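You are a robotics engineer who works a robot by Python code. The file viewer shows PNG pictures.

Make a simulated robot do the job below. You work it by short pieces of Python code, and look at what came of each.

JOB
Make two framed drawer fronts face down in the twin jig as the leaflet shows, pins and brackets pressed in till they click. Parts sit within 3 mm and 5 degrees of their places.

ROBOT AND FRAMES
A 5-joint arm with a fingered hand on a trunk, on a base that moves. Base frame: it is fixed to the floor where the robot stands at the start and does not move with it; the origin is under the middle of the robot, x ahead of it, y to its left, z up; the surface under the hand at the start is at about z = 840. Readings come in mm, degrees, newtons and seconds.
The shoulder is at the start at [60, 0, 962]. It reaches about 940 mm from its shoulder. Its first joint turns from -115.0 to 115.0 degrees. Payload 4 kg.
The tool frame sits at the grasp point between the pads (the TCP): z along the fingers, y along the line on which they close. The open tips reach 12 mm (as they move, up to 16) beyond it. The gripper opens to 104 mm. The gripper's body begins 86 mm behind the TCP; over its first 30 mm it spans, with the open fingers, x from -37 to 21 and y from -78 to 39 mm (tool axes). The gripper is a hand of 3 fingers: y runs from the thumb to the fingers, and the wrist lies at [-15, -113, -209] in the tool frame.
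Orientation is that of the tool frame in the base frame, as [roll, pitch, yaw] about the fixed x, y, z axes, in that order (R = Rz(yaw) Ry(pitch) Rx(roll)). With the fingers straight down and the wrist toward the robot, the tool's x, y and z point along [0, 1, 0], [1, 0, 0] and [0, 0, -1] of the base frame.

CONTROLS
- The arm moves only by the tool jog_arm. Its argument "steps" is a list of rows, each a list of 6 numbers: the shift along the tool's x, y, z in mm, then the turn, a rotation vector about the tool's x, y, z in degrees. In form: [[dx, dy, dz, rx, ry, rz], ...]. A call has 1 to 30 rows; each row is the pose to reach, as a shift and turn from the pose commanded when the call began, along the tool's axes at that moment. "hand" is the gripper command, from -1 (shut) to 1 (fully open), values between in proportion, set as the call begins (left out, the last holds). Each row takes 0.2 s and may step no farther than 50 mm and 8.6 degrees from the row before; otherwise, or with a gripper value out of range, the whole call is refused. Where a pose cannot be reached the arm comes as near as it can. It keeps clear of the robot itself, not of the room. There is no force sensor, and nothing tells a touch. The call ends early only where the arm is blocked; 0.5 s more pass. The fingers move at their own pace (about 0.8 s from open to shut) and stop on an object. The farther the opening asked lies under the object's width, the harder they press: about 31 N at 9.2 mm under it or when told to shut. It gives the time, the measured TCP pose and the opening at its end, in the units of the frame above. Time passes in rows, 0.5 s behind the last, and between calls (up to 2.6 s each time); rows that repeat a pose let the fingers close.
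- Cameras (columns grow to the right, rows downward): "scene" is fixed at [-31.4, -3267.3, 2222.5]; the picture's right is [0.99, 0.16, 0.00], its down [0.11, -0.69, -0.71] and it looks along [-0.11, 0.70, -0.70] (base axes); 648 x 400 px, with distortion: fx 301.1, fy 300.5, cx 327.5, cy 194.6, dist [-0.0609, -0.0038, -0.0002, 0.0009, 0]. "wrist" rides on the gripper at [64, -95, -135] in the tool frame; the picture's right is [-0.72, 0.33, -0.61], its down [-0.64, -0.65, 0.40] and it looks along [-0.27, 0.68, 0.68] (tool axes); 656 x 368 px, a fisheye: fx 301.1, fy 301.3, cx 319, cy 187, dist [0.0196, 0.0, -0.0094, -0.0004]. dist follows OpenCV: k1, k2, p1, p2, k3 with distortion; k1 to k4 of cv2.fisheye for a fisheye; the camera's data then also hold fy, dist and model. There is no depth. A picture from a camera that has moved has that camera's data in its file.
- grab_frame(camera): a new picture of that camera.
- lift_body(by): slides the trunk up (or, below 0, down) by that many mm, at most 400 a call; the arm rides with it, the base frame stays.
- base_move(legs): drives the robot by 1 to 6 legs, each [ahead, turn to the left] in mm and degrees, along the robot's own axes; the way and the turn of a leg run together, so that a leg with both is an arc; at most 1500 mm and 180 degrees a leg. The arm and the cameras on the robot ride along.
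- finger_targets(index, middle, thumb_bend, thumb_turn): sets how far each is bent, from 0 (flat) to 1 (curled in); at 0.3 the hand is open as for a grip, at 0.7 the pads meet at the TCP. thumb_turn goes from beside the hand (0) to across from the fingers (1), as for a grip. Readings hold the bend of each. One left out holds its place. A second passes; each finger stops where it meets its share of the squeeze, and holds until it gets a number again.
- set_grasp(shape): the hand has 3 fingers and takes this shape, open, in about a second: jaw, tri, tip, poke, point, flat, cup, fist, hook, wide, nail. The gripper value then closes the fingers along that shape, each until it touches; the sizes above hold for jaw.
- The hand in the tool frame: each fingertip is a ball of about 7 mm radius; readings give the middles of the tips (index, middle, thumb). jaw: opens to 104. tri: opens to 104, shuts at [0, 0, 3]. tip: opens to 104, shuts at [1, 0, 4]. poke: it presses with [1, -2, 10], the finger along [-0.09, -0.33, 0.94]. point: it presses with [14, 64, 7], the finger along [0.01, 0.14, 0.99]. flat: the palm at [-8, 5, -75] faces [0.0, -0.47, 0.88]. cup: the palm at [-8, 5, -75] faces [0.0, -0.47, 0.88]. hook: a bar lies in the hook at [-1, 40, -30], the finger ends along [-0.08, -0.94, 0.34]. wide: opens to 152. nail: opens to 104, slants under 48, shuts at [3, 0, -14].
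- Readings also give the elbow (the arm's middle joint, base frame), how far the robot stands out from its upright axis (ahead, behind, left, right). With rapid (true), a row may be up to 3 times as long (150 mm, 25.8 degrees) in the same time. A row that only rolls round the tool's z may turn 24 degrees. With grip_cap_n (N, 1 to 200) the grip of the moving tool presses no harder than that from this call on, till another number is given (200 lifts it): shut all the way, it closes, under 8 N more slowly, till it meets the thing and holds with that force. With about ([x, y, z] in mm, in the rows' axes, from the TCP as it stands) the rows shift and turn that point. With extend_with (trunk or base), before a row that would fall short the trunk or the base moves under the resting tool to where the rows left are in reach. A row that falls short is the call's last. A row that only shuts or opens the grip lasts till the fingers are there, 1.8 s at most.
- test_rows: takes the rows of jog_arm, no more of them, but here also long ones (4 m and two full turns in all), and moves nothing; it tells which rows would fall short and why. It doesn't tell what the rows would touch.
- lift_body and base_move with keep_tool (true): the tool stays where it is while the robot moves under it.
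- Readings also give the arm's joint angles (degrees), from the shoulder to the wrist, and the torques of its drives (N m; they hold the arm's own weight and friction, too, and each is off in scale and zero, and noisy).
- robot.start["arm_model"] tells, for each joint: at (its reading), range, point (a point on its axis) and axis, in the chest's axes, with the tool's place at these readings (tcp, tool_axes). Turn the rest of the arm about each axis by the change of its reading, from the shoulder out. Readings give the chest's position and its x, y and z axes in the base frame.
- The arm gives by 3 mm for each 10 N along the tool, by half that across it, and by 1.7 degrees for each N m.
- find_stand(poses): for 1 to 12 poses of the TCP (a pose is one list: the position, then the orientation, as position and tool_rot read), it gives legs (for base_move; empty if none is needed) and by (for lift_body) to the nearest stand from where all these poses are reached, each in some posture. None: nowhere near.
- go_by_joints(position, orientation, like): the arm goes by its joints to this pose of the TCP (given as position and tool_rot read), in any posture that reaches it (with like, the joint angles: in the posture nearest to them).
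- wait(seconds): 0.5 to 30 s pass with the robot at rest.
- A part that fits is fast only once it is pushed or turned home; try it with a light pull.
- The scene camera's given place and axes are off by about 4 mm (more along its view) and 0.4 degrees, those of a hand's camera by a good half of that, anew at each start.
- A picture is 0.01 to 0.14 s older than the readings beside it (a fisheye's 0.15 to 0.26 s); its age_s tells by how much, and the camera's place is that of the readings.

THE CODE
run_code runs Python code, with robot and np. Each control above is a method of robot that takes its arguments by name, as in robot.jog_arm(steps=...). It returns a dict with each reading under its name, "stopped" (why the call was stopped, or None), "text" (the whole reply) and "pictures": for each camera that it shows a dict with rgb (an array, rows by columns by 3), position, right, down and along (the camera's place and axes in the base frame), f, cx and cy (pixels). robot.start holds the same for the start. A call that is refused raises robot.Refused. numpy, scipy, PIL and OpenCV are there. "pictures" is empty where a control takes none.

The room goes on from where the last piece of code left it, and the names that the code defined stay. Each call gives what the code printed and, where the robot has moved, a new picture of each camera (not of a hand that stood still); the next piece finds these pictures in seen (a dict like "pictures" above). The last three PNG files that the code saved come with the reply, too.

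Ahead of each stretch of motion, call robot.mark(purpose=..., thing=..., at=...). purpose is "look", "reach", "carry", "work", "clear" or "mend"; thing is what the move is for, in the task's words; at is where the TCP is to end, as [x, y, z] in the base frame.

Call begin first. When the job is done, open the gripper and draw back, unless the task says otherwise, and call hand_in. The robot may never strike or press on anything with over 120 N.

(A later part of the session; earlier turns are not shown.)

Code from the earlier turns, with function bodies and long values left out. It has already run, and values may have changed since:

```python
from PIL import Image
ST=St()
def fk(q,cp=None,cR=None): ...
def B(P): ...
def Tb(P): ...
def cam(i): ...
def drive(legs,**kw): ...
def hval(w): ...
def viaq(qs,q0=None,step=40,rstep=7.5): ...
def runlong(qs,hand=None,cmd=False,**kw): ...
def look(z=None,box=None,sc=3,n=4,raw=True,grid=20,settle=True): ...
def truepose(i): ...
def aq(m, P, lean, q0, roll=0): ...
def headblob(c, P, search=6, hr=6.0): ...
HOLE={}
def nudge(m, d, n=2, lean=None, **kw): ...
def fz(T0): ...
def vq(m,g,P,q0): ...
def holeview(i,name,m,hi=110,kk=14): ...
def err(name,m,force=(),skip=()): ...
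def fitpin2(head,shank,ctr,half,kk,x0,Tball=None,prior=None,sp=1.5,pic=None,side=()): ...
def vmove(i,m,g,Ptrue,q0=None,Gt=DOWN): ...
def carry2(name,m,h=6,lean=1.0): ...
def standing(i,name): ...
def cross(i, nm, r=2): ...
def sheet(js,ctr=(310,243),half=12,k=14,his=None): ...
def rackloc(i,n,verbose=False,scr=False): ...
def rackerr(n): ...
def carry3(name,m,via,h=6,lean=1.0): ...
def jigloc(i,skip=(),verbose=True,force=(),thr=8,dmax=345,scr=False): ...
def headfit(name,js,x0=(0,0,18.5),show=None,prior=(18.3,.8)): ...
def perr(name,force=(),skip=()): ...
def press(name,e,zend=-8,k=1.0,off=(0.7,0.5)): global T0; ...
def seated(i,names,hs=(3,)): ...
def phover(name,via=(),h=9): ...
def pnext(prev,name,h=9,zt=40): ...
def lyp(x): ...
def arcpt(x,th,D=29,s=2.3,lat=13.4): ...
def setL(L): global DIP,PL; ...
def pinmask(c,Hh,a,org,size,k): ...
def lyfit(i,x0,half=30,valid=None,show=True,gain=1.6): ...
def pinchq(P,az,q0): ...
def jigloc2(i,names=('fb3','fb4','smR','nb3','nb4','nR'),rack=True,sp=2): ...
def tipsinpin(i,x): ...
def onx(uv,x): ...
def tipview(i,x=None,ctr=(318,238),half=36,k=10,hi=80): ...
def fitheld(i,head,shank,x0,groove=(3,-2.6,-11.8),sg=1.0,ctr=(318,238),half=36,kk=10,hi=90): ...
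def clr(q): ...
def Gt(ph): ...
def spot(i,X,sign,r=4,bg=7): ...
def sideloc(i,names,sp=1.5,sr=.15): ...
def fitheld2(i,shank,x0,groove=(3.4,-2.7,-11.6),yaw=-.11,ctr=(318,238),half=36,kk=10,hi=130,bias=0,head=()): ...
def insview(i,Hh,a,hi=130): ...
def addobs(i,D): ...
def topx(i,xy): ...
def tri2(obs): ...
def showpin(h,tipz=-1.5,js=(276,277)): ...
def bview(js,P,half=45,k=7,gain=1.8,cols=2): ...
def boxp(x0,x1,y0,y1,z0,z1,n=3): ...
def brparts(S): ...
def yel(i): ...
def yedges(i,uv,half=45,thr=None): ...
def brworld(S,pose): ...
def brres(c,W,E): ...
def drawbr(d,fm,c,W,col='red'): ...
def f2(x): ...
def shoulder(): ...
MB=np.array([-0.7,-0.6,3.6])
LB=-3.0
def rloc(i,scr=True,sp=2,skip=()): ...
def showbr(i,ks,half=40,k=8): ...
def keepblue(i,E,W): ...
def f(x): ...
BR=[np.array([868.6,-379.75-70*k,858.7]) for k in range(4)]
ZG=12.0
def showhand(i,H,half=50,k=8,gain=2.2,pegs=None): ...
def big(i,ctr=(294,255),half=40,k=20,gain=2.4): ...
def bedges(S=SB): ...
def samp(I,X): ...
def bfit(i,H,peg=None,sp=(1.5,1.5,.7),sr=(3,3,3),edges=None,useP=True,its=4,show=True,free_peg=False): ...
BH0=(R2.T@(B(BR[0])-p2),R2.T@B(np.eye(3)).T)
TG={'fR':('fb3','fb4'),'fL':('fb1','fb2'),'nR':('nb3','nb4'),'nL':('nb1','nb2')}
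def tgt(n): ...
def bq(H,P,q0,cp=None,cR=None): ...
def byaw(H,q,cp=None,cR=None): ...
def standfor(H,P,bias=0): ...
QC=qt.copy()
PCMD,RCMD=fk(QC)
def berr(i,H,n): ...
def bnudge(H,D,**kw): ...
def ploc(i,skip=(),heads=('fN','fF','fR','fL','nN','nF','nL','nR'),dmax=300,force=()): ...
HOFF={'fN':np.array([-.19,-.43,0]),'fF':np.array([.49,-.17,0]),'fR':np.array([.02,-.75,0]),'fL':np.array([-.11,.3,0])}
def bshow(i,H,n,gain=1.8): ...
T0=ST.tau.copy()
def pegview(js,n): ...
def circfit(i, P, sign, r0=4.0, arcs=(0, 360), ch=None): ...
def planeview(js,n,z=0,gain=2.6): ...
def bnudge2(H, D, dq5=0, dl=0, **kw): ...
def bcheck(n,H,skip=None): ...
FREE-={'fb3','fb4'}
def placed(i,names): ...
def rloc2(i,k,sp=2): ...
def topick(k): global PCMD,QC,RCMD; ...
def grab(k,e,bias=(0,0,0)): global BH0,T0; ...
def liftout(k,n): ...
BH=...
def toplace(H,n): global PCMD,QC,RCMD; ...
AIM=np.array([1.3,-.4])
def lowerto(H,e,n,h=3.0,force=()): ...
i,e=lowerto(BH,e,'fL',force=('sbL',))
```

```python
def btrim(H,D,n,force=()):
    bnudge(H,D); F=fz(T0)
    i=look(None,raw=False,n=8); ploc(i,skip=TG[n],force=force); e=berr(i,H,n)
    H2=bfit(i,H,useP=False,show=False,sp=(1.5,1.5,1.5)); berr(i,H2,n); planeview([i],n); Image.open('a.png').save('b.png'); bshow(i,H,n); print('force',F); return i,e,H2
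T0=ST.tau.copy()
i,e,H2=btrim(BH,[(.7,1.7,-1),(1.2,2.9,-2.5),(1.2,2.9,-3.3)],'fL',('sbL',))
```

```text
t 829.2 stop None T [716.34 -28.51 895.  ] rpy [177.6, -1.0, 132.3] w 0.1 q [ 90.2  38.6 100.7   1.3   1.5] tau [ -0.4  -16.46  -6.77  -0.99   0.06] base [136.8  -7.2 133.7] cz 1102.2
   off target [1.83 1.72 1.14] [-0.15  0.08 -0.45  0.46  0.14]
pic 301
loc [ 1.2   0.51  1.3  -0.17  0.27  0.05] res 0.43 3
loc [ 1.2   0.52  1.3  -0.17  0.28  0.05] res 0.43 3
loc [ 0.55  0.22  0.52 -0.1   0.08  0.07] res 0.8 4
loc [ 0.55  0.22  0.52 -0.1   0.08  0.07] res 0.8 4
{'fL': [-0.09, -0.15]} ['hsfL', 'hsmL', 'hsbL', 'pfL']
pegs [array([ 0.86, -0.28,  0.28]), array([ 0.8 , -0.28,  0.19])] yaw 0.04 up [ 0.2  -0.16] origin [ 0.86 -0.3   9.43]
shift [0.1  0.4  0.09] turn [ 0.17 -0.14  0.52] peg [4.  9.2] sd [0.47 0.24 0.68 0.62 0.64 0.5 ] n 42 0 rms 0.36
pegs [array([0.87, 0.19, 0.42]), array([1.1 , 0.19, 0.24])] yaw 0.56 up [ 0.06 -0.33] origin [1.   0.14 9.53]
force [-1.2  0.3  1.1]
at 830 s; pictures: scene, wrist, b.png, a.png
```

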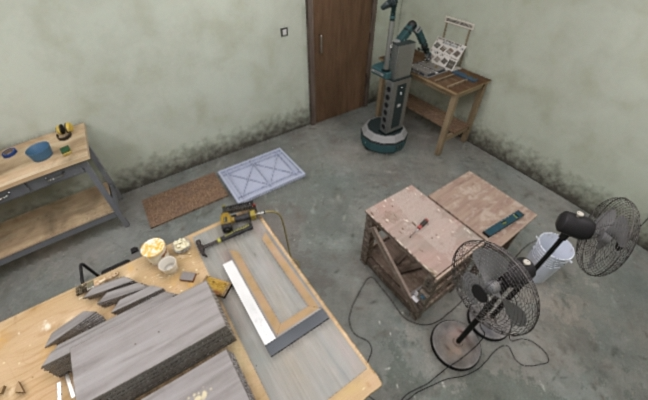

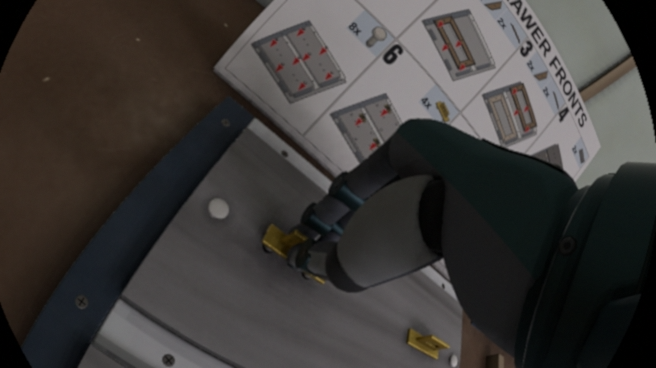

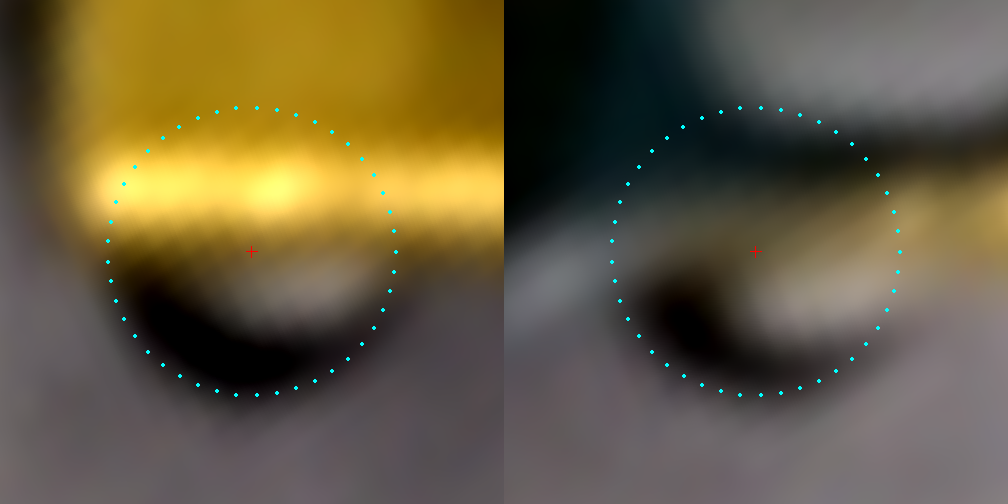

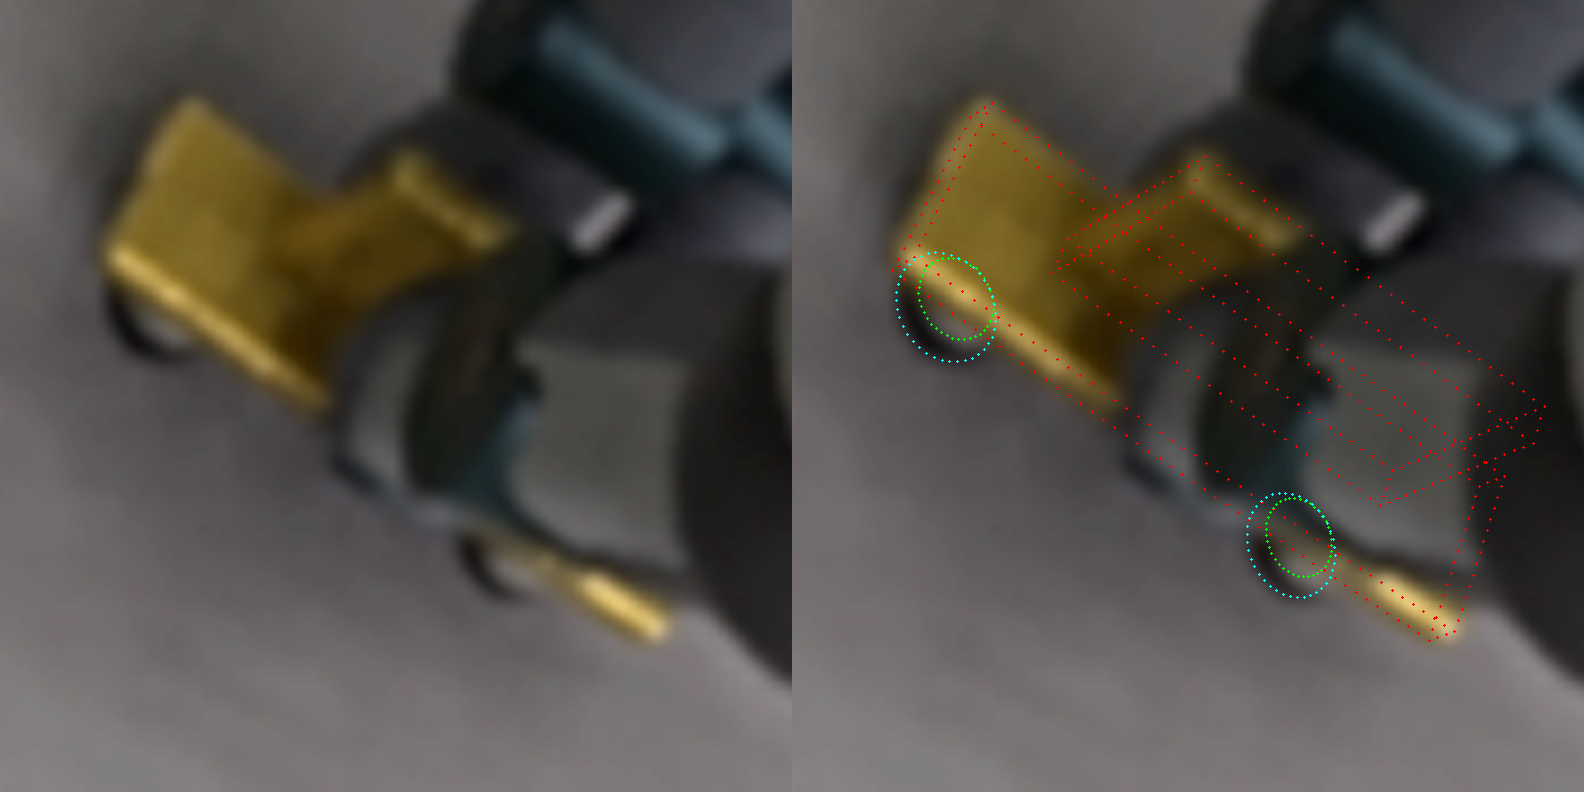

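```python
i,e,H2=btrim(BH,[(.3,0,-1.5),(.4,0,-3),(.4,0,-4.5),(.3,0,-6)],'fL',('sbL',))
```

```text
t 830.8 stop None T [716.27 -28.45 889.3 ] rpy [177.6, -1.0, 132.3] w 0.1 q [ 90.2  39.4 100.7   0.6   1.5] tau [ -0.76 -16.48  -6.45  -0.93   0.08] base [136.8  -7.2 133.7] cz 1102.2
   off target [0.91 1.66 0.04] [-0.15  0.14 -0.36  0.41  0.14]
pic 302
loc [ 1.39  0.98  0.83 -0.2   0.41  0.03] res 0.57 3
loc [ 1.39  0.98  0.85 -0.2   0.42  0.03] res 0.56 3
loc [ 0.47  0.85 -0.07 -0.17  0.12  0.06] res 0.95 4
loc [ 0.47  0.84 -0.08 -0.17  0.12  0.06] res 0.95 4
{'fL': [-0.09, -0.25]} ['hsfL', 'hsmL', 'hsbL', 'pfL']
pegs [array([ 0.91, -0.48, -6.48]), array([ 0.84, -0.48, -6.5 ])] yaw 0.03 up [ 0.24 -0.03] origin [ 0.91 -0.49  2.71]
shift [ 0.24  0.19 -0.15] turn [-0.01 -0.35  0.38] peg [4.  9.2] sd [0.47 0.24 0.67 0.6  0.63 0.49] n 42 0 rms 0.32
pegs [array([ 1.17, -0.3 , -6.63]), array([ 1.32, -0.3 , -6.65])] yaw 0.41 up [-0.11 -0.03] origin [ 1.23 -0.3   2.56]
force [-0.8 -0.3  1.1]
at 831 s; pictures: scene, wrist, b.png, a.png
```

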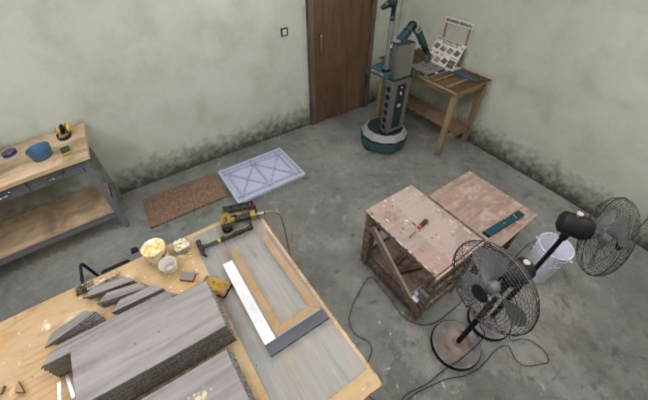

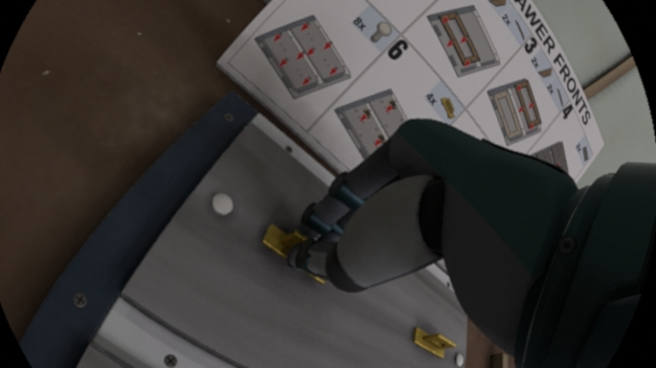

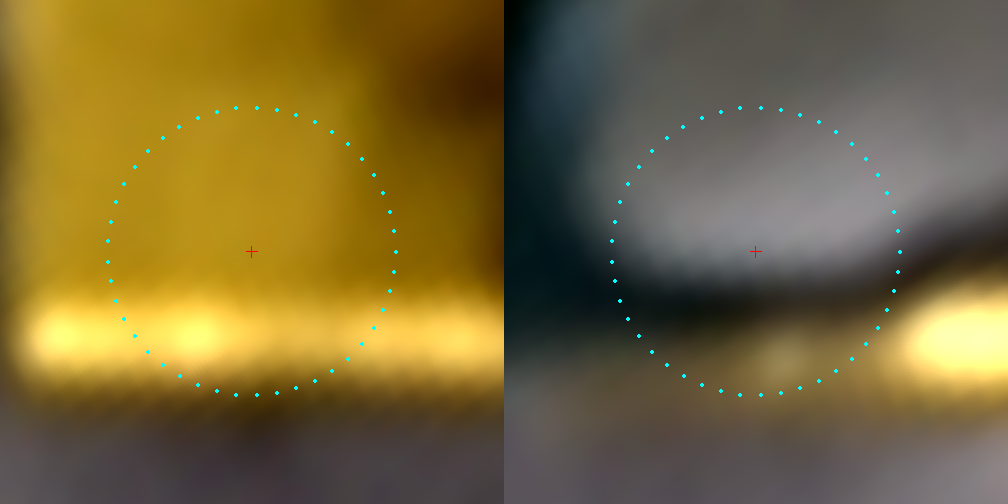

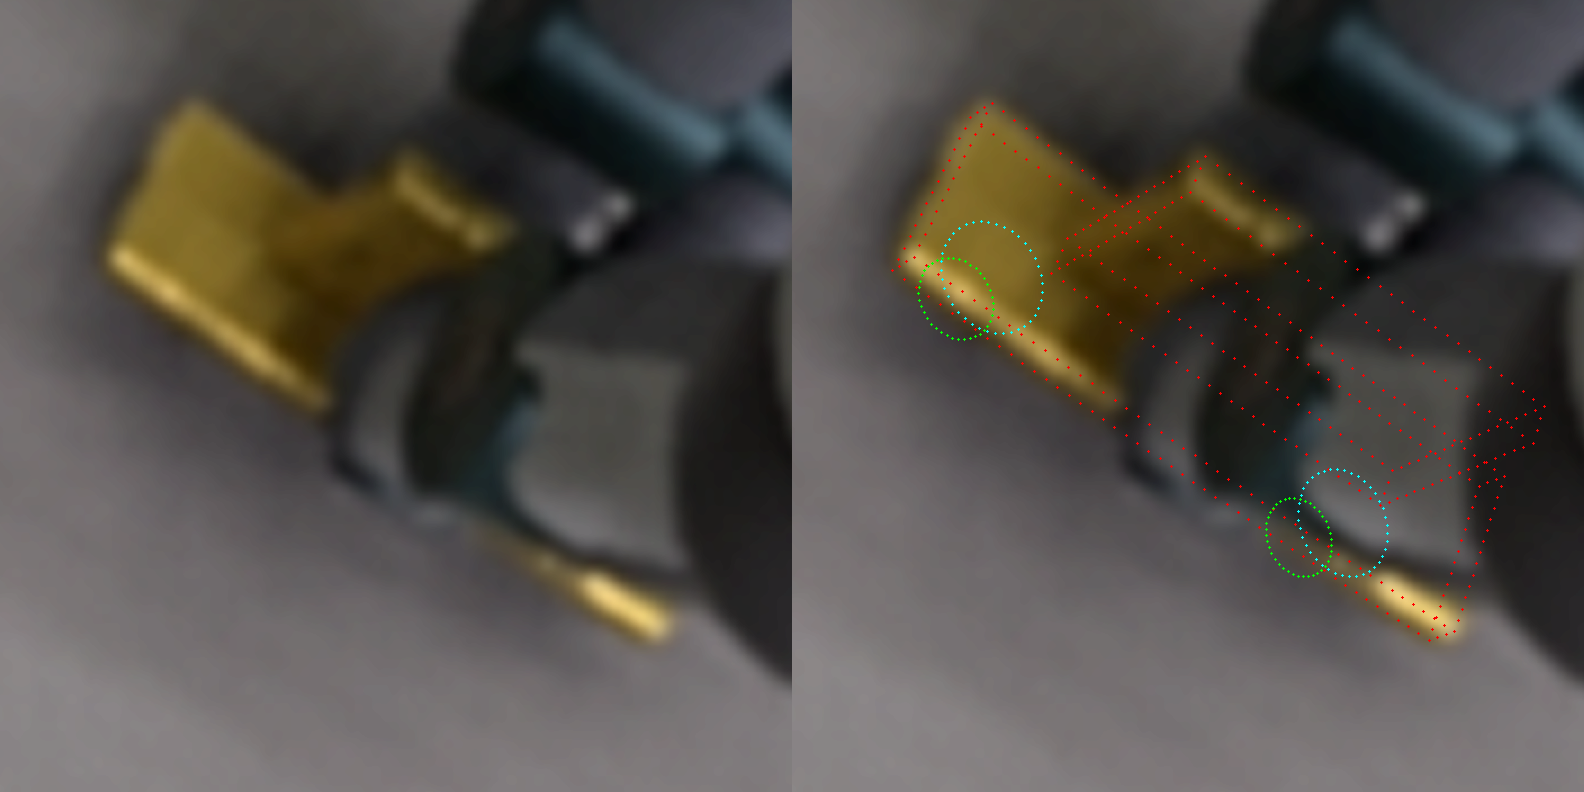

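```python
def bpress(H,n,z0,force=()):
    robot.mark(purpose='work',thing='bracket',at=[float(x) for x in B(tgt(n)+[0,0,14])])
    dz=z0+1.2
    bnudge2(H,[(0,0,-dz*.6),(-.1,0,-dz-1),(-.4,-.1,-dz-4.5),(-.8,-.3,-dz-8.5),(-1.3,-.5,-dz-12.5),(-1.8,-.7,-dz-16.3)]); F=fz(T0)
    i=look(None,raw=False,n=4); ploc(i,skip=TG[n],force=force); berr(i,H,n); print('press',F)
    return i
def bpull(H,n,up=18.6,force=()):
    bnudge2(H,[(0.5,.2,5),(1.2,.5,11),(1.9,.7,up-2.6),(2.3,.7,up)]); F=fz(T0)
    i=look(None,raw=False,n=4); ploc(i,skip=TG[n],force=force); berr(i,H,n); print('pull',F); planeview([i-1,i],n); return i
i=bpress(BH,'fL',2.7,('sbL',)); i=bpull(BH,'fL',force=('sbL',))
```

```text
yaw change -0.06708111837650782
t 832.8 stop None T [716.62 -28.51 882.1 ] rpy [176.7, -1.0, 132.3] w 0.1 q [ 90.2  40.2 100.8  -1.3   1.5] tau [-0.55 -1.26  3.56  2.43 -0.17] base [136.8  -7.2 133.7] cz 1101.7
   off target [ 3.8   2.88 15.78] [-0.21 -1.27 -0.49  0.94  0.14]
pic 303
loc [ 1.42  0.64  0.04 -0.21  0.39  0.08] res 0.23 3
loc [ 1.36  0.64 -0.06 -0.2   0.36  0.08] res 0.25 3
loc [ 0.64  0.51 -0.92 -0.15  0.12  0.07] res 0.73 4
loc [ 0.64  0.51 -0.92 -0.15  0.12  0.07] res 0.73 4
{'fL': [-0.09, -0.18]} ['hsfL', 'hsmL', 'hsbL', 'pfL']
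pegs [array([  1.86,  -0.3 , -12.09]), array([  1.76,  -0.3 , -12.12])] yaw -0.02 up [-0.71 -0.04] origin [ 1.7 -0.3 -2.9]
press [ 1.  -0.1 24.9]
yaw change 0.06802778643145152
t 834.4 stop None T [715.43 -29.17 886.9 ] rpy [177.6, -1.0, 132.1] w 0.1 q [ 90.2  39.4 101.    0.2   1.6] tau [ -1.33 -19.    -7.55  -1.09   0.12] base [136.8  -7.2 133.7] cz 1100.9
   off target [ 1.29  1.47 -1.65] [-0.14 -0.11  0.07  0.12  0.24]
pic 304
loc [ 0.99  1.31  1.83 -0.18  0.38  0.02] res 0.52 3
loc [ 1.01  1.33  1.87 -0.18  0.39  0.02] res 0.54 3
loc [ 0.22  0.95  0.93 -0.09  0.13  0.05] res 1.11 4
loc [ 0.21  0.94  0.92 -0.09  0.13  0.05] res 1.11 4
{'fL': [-0.09, -0.08]} ['hsfL', 'hsmL', 'hsbL', 'pfL']
pegs [array([ 0.22,  0.03, -9.03]), array([ 0.15,  0.03, -9.08])] yaw 0.02 up [ 0.24 -0.09] origin [0.22 0.02 0.15]
pull [ 1.2 -1.1 -3.9]
at 835 s; pictures: scene, wrist, a.png
```

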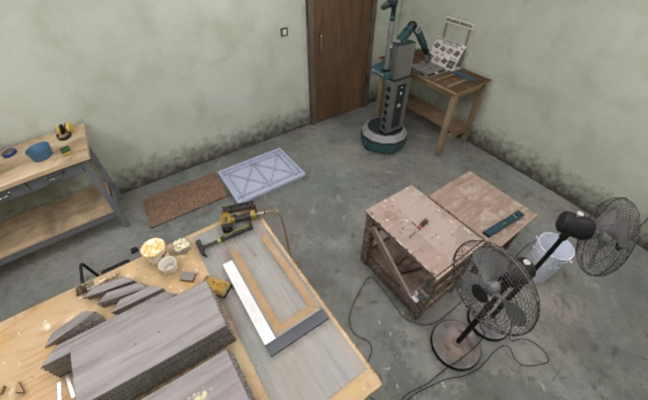

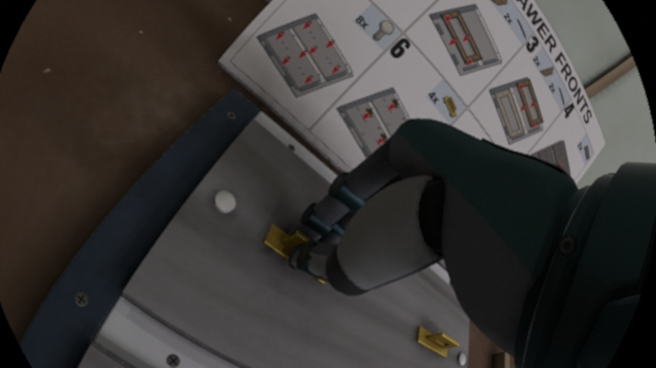

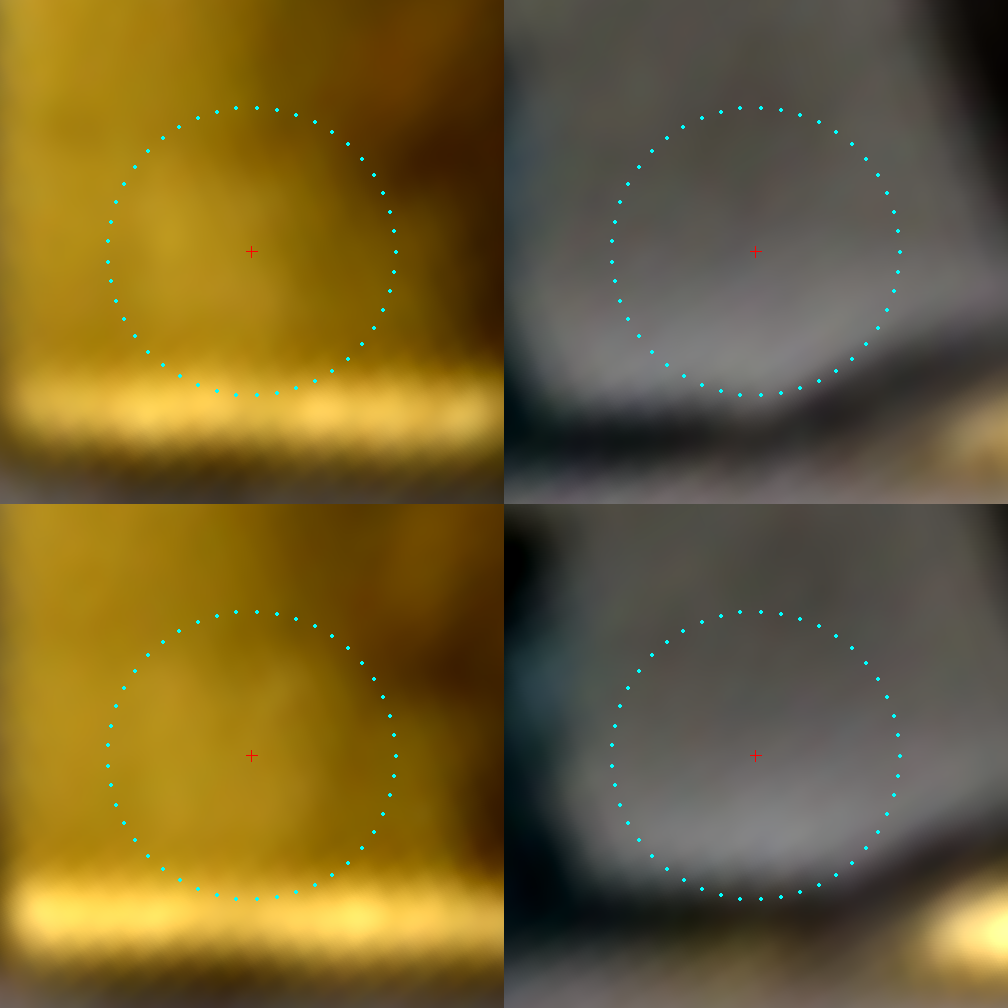

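```python
def brelease(n,du=30,force=()):
    global FREE
    robot.mark(purpose='clear',thing='bracket',at=[float(x) for x in B(tgt(n)+[du,0,65])])
    nudge(MB,[[0,0,-1.5],[0,0,-2]],hand=hval(22))
    p0,R0=fk(QC); P0=Tb(p0+R0@MB)
    q1=aq(MB,P0+[0,0,14],LB,QC,QC[4]*.8); q2=aq(MB,P0+[6,0,34],LB,q1,QC[4]*.4); q3=aq(MB,P0+[du,0,52],LB,q2,0)
    runlong(viaq([q1,q2,q3],QC,step=25),cmd=True)
    FREE-=set(TG[n])
    i=look(None,raw=False,n=6); ploc(i,force=force); placed(i,[n]); return i
i=brelease('fL',force=('sbL',))
```

```text
t 835.8 stop None T [717.32 -28.07 885.  ] rpy [177.6, -1.0, 132.3] w 18.9 q [ 90.2  39.9 100.6   0.    1.5] tau [ -0.58 -16.35  -6.29  -0.89   0.05] base [136.8  -7.2 133.7] cz 1101.8
   off target [1.01 1.69 1.23] [-0.14  0.15 -0.32  0.15  0.14]
t 837.1 stop None T [746.54 -28.34 937.  ] rpy [177.2, -0.1, 133.4] w 21.7 q [90.  38.  93.3  8.9  0.1] tau [ -0.61 -17.43  -7.37  -0.84   0.08] base [136.8  -7.2 133.7] cz 1101.8
   off target [0.91 2.55 0.45] [-0.23  0.14 -0.43  0.5   0.1 ]
pic 305
loc [ 0.01  0.49 -0.46  0.    0.01 -0.1 ] res 0.04 2
loc [ 0.04  0.45 -0.47  0.    0.01 -0.08] res 0.03 2
loc [ 0.96  0.64  0.17 -0.05  0.21 -0.08] res 0.78 3
loc [ 0.96  0.64  0.17 -0.05  0.21 -0.08] res 0.77 3
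{'fL': [-0.6, 0.33]} ['hsfL', 'hsbL', 'pfL']
at 838 s; pictures: scene, wrist, b.png
```

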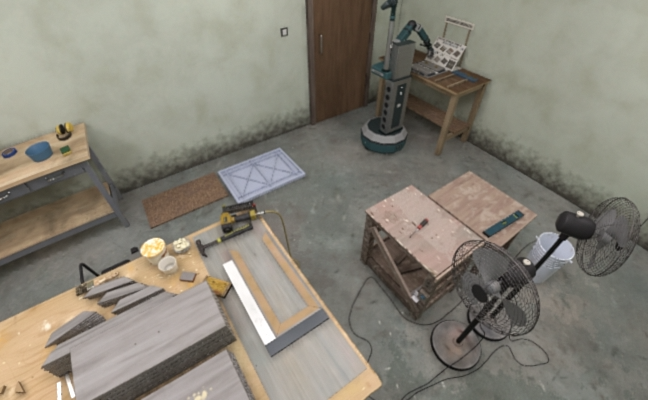

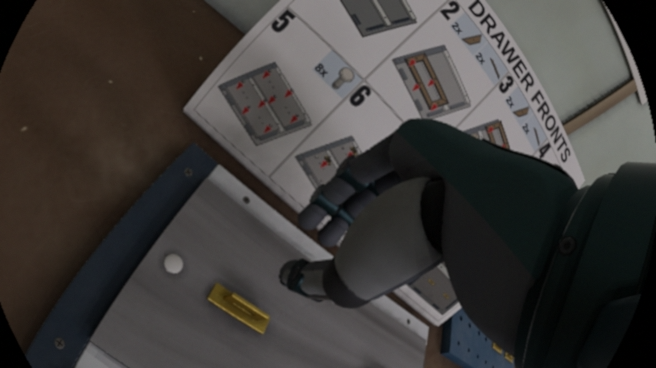

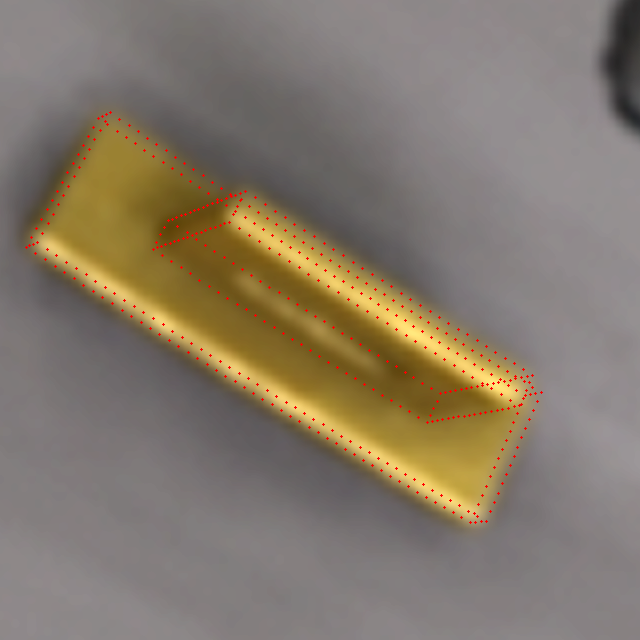

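```python
i,e=topick(2)
```

```text
drive -477.9654496251999
t 840.3 stop None T [ 743.83 -501.59  938.  ] rpy [177.0, -0.2, 133.7] w 21.7 q [90.  37.9 93.3  9.   0.2] tau [ -0.94 -16.86  -7.21  -0.87   0.07] base [ 465.5 -350.4  133.7] cz 1100.9
planned [  88.94 -576.69   89.58] got [  91.37 -575.21   89.73] clear 58.774067999010754
t 841.9 stop None T [ 866.46 -517.69  898.4 ] rpy [177.3, -0.1, 132.6] w 21.7 q [91.1 62.4 53.9 23.9  0.2] tau [ -0.69 -22.09  -7.73  -0.96   0.09] base [ 465.1 -349.9  133.7] cz 1102.3
   off target [0.4  5.89 4.01] [-0.29  0.29 -1.08  1.01  0.2 ]
pic 306
loc [ 0.09 -0.6   0.01 -0.02  0.06 -0.17] res 0.4 11
loc [ 0.09 -0.6   0.01 -0.02  0.06 -0.17] res 0.4 11
{'rh0': [0.14, 0.02], 'rh1': [-0.01, -0.1], 'rh2': [-0.18, 0.01], 'rh3': [-0.22, 0.15], 'rh4': [0.05, 0.12], 'rh5': [0.12, -0.03], 'rh6': [0.09, -0.08], 'rb0a': [-0.04, 0.23], 'rb0b': [0.02, -0.11], 'rb1a': [0.03, -0.06], 'rb1b': [0.02, -0.08]}
[-3.61  1.87 25.95] [  5.5  17.5   4.  -12.2  17.7   3.1   0.1 -18.7   2.6]
at 842 s; pictures: scene, wrist, a.png
```

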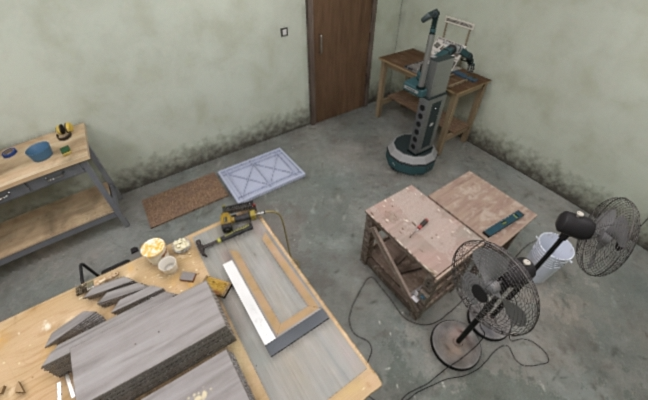

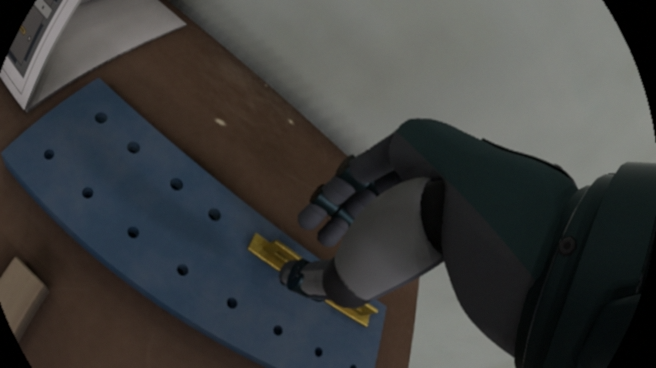

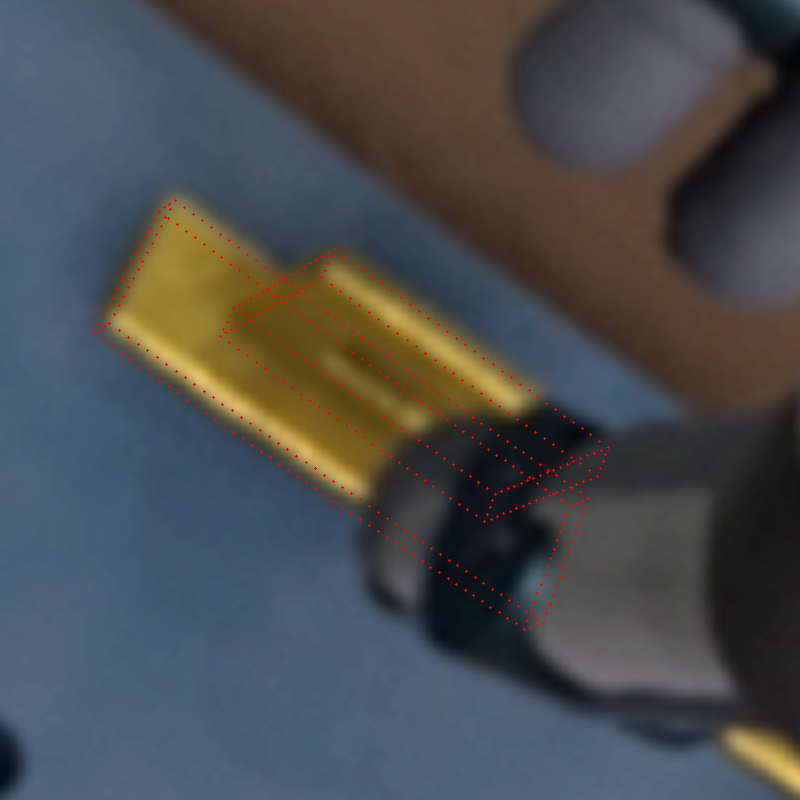

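```python
i=grab(2,e,(0.3,-.3,.2))
if i is not None: i,BH=liftout(2,'nR')
```

```text
t 843.7 stop None T [ 866.23 -516.21  873.4 ] rpy [177.2, -0.1, 132.6] w 21.7 q [91.2 65.  53.2 22.   0.1] tau [ -0.53 -22.44  -7.81  -0.96   0.06] base [ 465.1 -349.9  133.7] cz 1102.3
   off target [-0.64  4.12  3.17] [-0.3  -0.34  0.04  0.51  0.1 ]
pic 307
loc [-1.29 -0.02  0.72 -0.11 -0.03 -0.3 ] res 0.35 11
loc [-1.29 -0.02  0.72 -0.11 -0.03 -0.3 ] res 0.35 11
{'rh0': [0.17, 0.05], 'rh1': [-0.03, -0.08], 'rh2': [-0.11, -0.03], 'rh3': [-0.19, 0.11], 'rh4': [0.09, 0.05], 'rh5': [0.11, 0.04], 'rh6': [0.07, -0.04], 'rb0a': [0.02, 0.33], 'rb0b': [-0.05, -0.04], 'rb1a': [-0.02, -0.08], 'rb1b': [-0.02, -0.14]}
at tab [-2.43  1.46  0.01]
at 844 s; pictures: scene, wrist
```

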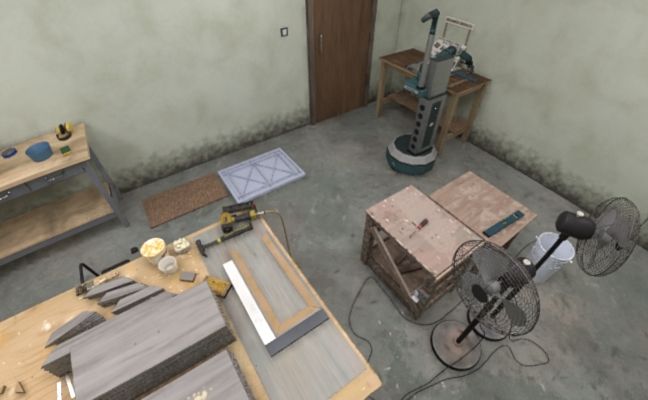

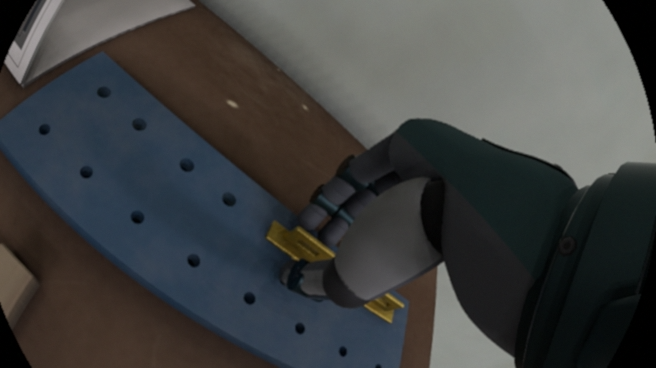

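```python
def grab2(k,d):
    global BH0
    nudge(MB,[d]*2,lean=LB)
    i=look(None,raw=False,n=4,settle=False); rloc2(i,k); p,R=truepose(i); e=Tb(p+R@MB)-(BR[k]+[0,0,ZG]); print('at tab',e)
    if abs(e[0])>1.5 or abs(e[1])>1.6 or abs(e[2]+.3)>1.5: return None
    nudge(MB,[[0,0,0]],lean=LB,hand=-1,grip_cap_n=22)
    i=look(None,raw=False,n=4); rloc2(i,k); p,R=truepose(i); print([Tb(p+R@t)-BR[k] for t in ST.tips],ST.tips.ravel())
    BH0=(R.T@(B(BR[k])-p), R.T@B(np.eye(3)).T); bfit(i,BH0,useP=False); return i
i=grab2(2,[2.5,-1.2,-.2])
if i is not None: i,BH=liftout(2,'nR')
```

```text
t 844.8 stop None T [ 871.01 -518.6   872.8 ] rpy [177.2, 0.0, 132.4] w 21.7 q [91.3 65.5 52.1 22.5  0.1] tau [ -0.43 -21.66  -7.97  -0.82   0.03] base [ 465.1 -349.9  133.7] cz 1102.3
   off target [-0.4   3.84  4.2 ] [-0.28 -0.46  0.14  0.43  0.1 ]
pic 308
loc [-2.6  -0.07  0.79 -0.03 -0.   -0.26] res 0.57 11
loc [-2.6  -0.07  0.79 -0.03 -0.   -0.26] res 0.58 11
{'rh0': [0.09, 0.05], 'rh1': [0.05, -0.05], 'rh2': [-0.13, -0.06], 'rh3': [-0.2, 0.24], 'rh4': [0.05, 0.06], 'rh5': [0.05, 0.03], 'rh6': [0.16, -0.08], 'rb0a': [-0.05, 0.3], 'rb0b': [-0.04, -0.05], 'rb1a': [-0.07, -0.11], 'rb1b': [-0.03, -0.22]}
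at tab [-1.47  1.13  0.4 ]
t 846.1 stop None T [ 871.64 -518.52  872.9 ] rpy [177.1, -0.1, 132.3] w 0.1 q [91.2 65.6 51.9 22.6  0.1] tau [ -0.31 -20.15  -6.93  -0.25   0.04] base [ 465.1 -349.9  133.7] cz 1102.3
   off target [-0.05  5.22  4.21] [-0.38 -0.36 -0.06  0.54  0.1 ]
pic 309
loc [-0.25 -0.51 -1.22 -0.11 -0.05 -0.16] res 0.63 11
loc [-0.25 -0.51 -1.22 -0.11 -0.05 -0.16] res 0.62 11
{'rh0': [0.13, 0.03], 'rh1': [0.06, -0.1], 'rh2': [-0.17, -0.13], 'rh3': [-0.17, 0.28], 'rh4': [0.04, 0.04], 'rh5': [0.07, 0.04], 'rh6': [0.12, -0.11], 'rb0a': [0.05, 0.27], 'rb0b': [0.06, 0.11], 'rb1a': [-0.22, -0.12], 'rb1b': [-0.13, -0.27]}
[array([ 6.29,  5.87, 11.48]), array([  7.89, -10.69,  12.18]), array([-5.43,  0.97, 12.09])] [  5.2   5.3   3.9 -11.3   7.5   3.3  -0.1  -6.2   2.7]
shift [ 0.6  -0.74 -0.44] turn [ 0.9  -1.46  1.93] peg [4.  9.2] sd [0.42 0.22 0.58 0.59 0.63 0.49] n 42 0 rms 0.40
t 848.3 stop None T [ 870.72 -518.47  908.6 ] rpy [177.2, 0.0, 132.3] w 0.1 q [91.3 62.5 52.  25.6  0.1] tau [ -0.64 -21.95  -8.01  -0.81   0.07] base [ 465.1 -349.9  133.7] cz 1102.3
   off target [0.13 3.98 3.17] [-0.28 -0.16 -0.27  0.55  0.1 ]
pic 310
loc [ 0.3  -0.39  1.96  0.01  0.02 -0.31] res 0.51 12
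loc [ 0.3  -0.4   1.97  0.02  0.02 -0.31] res 0.52 12
{'rh0': [0.22, -0.19], 'rh1': [0.04, -0.14], 'rh2': [-0.13, -0.11], 'rh3': [-0.16, 0.15], 'rh4': [-0.02, -0.0], 'rh5': [0.06, -0.03], 'rh6': [0.11, -0.17], 'rb0a': [0.17, 0.41], 'rb0b': [0.07, 0.02], 'rb1a': [-0.2, -0.08], 'rb1b': [-0.12, 0.08], 'rb2a': [0.03, 0.11]}
[  6.3   5.2   5.1 -11.1   6.8   3.3  -0.1  -6.2   2.7]
shift [ 0.66 -0.43 -0.97] turn [ 1.1  -0.54  3.83] peg [4.  9.2] sd [0.5  0.26 0.71 0.62 0.67 0.51] n 42 0 rms 0.50
shift [ 0.45 -0.37 -0.74] turn [1.05 0.47 3.38] peg [4.  9.2] sd [0.46 0.23 0.64 0.5  0.46 0.44] n 42 20 rms 0.50
at 849 s; pictures: scene, wrist, a.png
```

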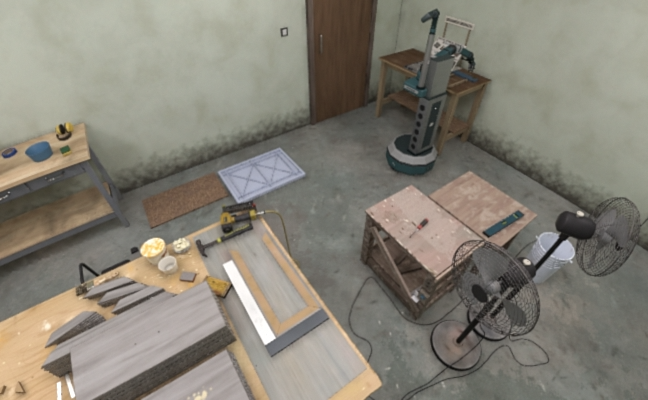

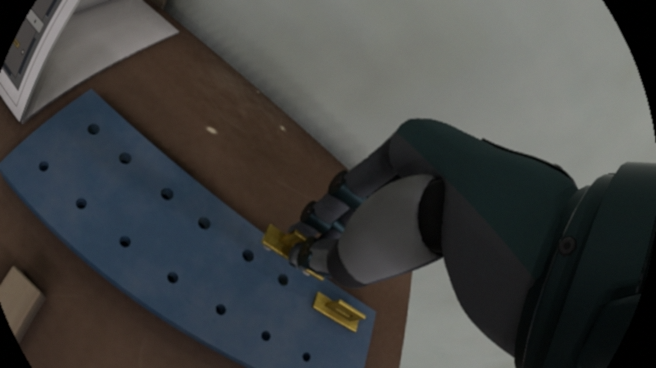

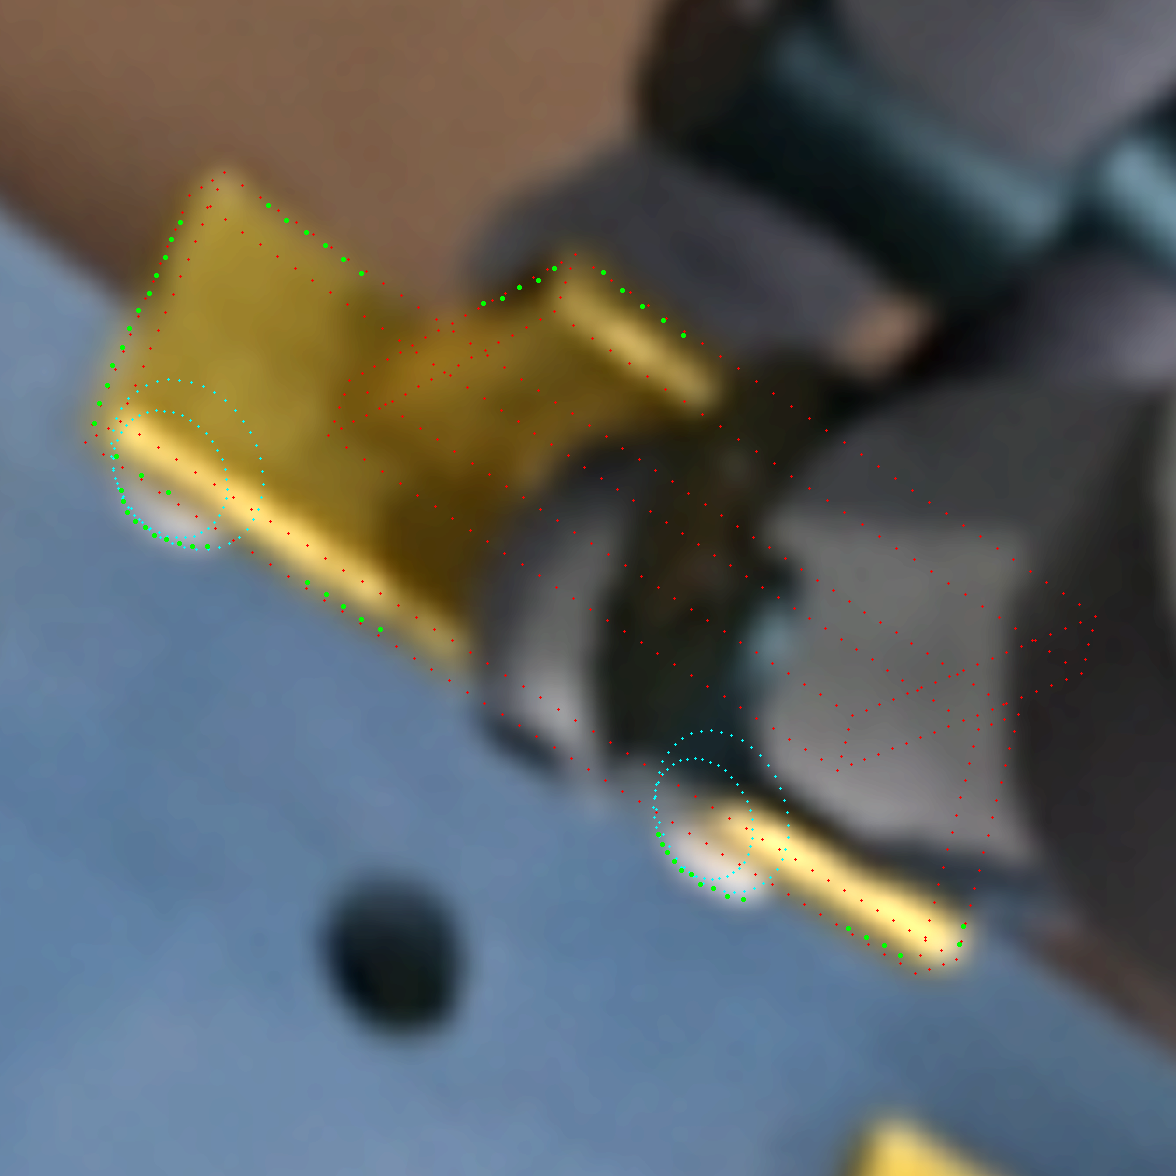

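```python
i,e=toplace(BH,'nR')
```

```text
366.98110232193915
t 851.3 stop None T [ 534.19 -544.78  935.2 ] rpy [176.8, 0.8, 128.9] w 0.1 q [ 95.7  12.3 137.4  -9.8  -1.2] tau [-0.96 -9.14 -5.44 -1.02  0.11] base [ 465.1 -349.9  133.7] cz 1102.3
   off target [-0.84  4.03  2.64] [-0.49 -0.51 -0.14  1.07  0.27]
t 853.9 stop None T [ 535.23 -174.89  936.2 ] rpy [176.7, 0.9, 129.0] w 0.1 q [ 95.7  12.3 137.4 -10.   -1.2] tau [-0.58 -9.27 -5.5  -0.93  0.07] base [205.9 -82.3 133.9] cz 1101.6
planned [  91.71 -205.99   89.72] got [  91.53 -203.49   89.9 ] clear 58.33802224304435
pic 311
loc [-1.01  0.56  0.16 -0.18 -0.09  0.02] res 0.33 5
loc [-1.01  0.56  0.16 -0.18 -0.09  0.02] res 0.33 5
loc [-1.36  1.12  0.21 -0.31 -0.12 -0.06] res 0.74 9
loc [-1.36  1.12  0.21 -0.31 -0.12 -0.06] res 0.74 9
{'fN': [0.16, 0.12], 'nN': [-0.02, -0.16], 'nF': [0.84, 0.09], 'nL': [0.34, 0.0]} ['hnb1', 'hnb2', 'hnb3', 'hnb4', 'hsmL', 'pfN', 'pnN', 'pnF', 'pnL']
pegs [array([-3.27,  4.39, 39.6 ]), array([-3.23,  4.39, 39.62])] yaw 0.21 up [0.17 0.02] origin [-3.22  4.4  48.81]
at 854 s; pictures: scene, wrist, a.png
```

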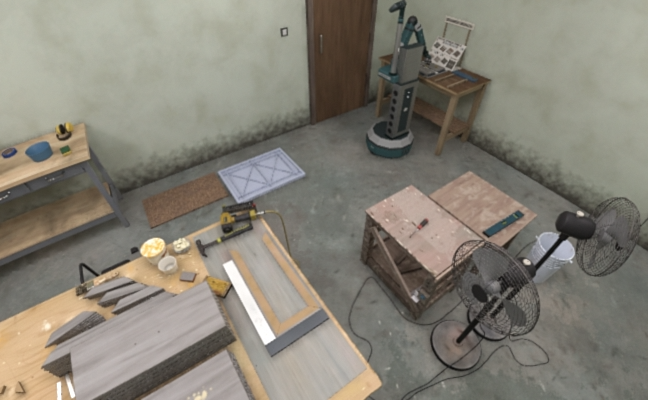

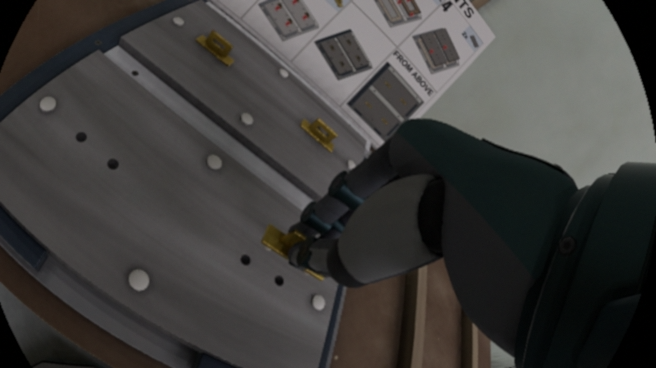

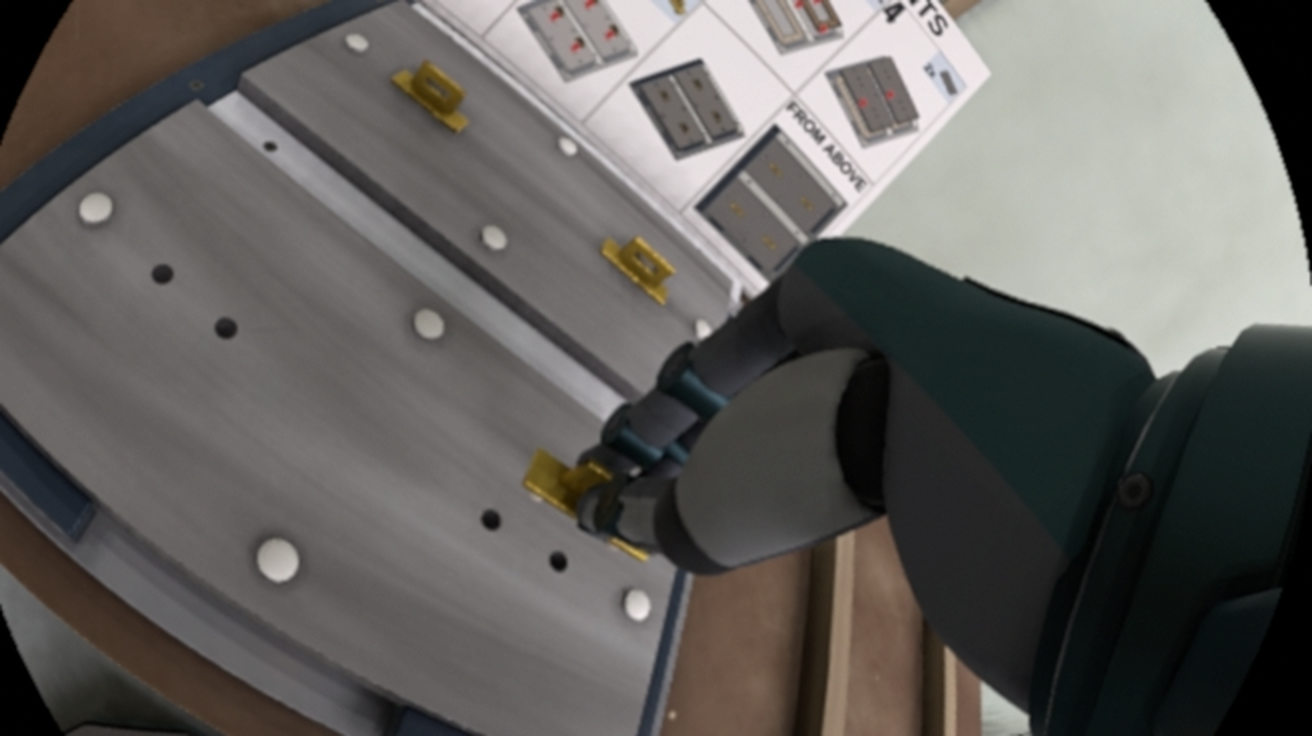

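```python
def calheads(i,names):
    jigloc(i,verbose=False); c=cam(i)
    for n in names:
        P=HOLE[n]+[0,0,2.2]; b=headblob(c,P,3,6.5); HOFF[n]=np.r_[b[1]-P[:2],0]
    print(HOFF)
calheads(i,('fN','nN','nF','nL','nR')); ploc(i); e=berr(i,BH,'nR')
def lowerto2(H,e,n,h=3.0,force=(),dq5=0,extra=(0,0)):
    t=np.array([.15,.4,.65,.85,1]); s=np.clip(t*1.8,0,1)
    bnudge2(H,np.c_[(AIM[0]+extra[0]-e[0])*s,(AIM[1]+extra[1]-e[1])*s,-(e[2]-h)*t],dq5=dq5*s)
    i=look(None,raw=False,n=8); ploc(i,skip=TG[n],force=force); e=berr(i,H,n)
    H2=bfit(i,H,useP=False,show=False,sp=(1.5,1.5,1.5)); berr(i,H2,n); planeview([i],n); Image.open('a.png').save('b.png'); bshow(i,H,n); return i,e
i,e=lowerto2(BH,e,'nR',dq5=-1.2,extra=(-.7,.6))
```

```text
loc [-1.    0.57  0.16 -0.18 -0.09  0.02] res 0.33 5
loc [-1.01  0.56  0.16 -0.18 -0.09  0.02] res 0.33 5
{'fN': array([0.47, 0.17, 0.  ]), 'fF': array([ 0.49, -0.17,  0.  ]), 'fR': array([ 0.02, -0.75,  0.  ]), 'fL': array([-0.26, -0.09,  0.  ]), 'nN': array([ 0.07, -0.36,  0.  ]), 'nF': array([1.03, 0.05, 0.  ]), 'nL': array([0.41, 0.09, 0.  ]), 'nR': array([-0.19, -1.37,  0.  ])}
loc [-1.01  0.56  0.16 -0.18 -0.09  0.02] res 0.33 5
loc [-1.01  0.56  0.16 -0.18 -0.09  0.02] res 0.33 5
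loc [-1.01  0.56  0.16 -0.18 -0.09  0.02] res 0.33 9
loc [-1.01  0.56  0.16 -0.18 -0.09  0.02] res 0.33 9
{'fN': [0.47, 0.17], 'nN': [0.07, -0.36], 'nF': [1.03, 0.05], 'nL': [0.41, 0.09]} ['hnb1', 'hnb2', 'hnb3', 'hnb4', 'hsmL', 'pfN', 'pnN', 'pnF', 'pnL']
pegs [array([-3.14,  4.2 , 39.54]), array([-3.05,  4.2 , 39.49])] yaw 0.29 up [ 0.11 -0.09] origin [-3.08  4.18 48.72]
yaw change 0.5935386831553211
t 855.6 stop None T [ 539.55 -179.05  899.2 ] rpy [176.5, 1.5, 129.5] w 0.1 q [ 96.1  19.  137.1 -16.6  -2.3] tau [ -0.54 -10.59  -4.6   -1.     0.08] base [206.  -82.4 133.9] cz 1101.6
   off target [0.32 3.53 3.03] [-0.41 -0.56  0.02  0.58  0.37]
pic 312
loc [-0.62  0.8  -0.12 -0.04 -0.04 -0.11] res 0.2 3
loc [-0.61  0.8  -0.12 -0.04 -0.04 -0.11] res 0.2 3
loc [-0.65  0.9  -0.2  -0.07 -0.16  0.01] res 0.33 7
loc [-0.66  0.89 -0.2  -0.07 -0.16  0.01] res 0.32 7
{'fN': [0.51, 0.1], 'nN': [0.13, -0.31], 'nF': [0.88, -0.04], 'nL': [0.42, 0.23]} ['hnb1', 'hnb2', 'hsmL', 'pfN', 'pnN', 'pnF', 'pnL']
pegs [array([ 0.73, -0.15,  2.95]), array([ 1.09, -0.15,  3.3 ])] yaw 0.80 up [0.04 0.62] origin [ 0.91 -0.05 12.32]
shift [ 0.26  0.14 -0.17] turn [ 0.45 -0.08  1.2 ] peg [4.  9.2] sd [0.47 0.29 0.68 0.62 0.62 0.51] n 42 0 rms 0.34
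pegs [array([0.67, 0.14, 2.91]), array([1.7 , 0.16, 3.  ])] yaw 1.99 up [-0.03  0.17] origin [ 1.18  0.18 12.15]
at 856 s; pictures: scene, wrist, b.png, a.png
```

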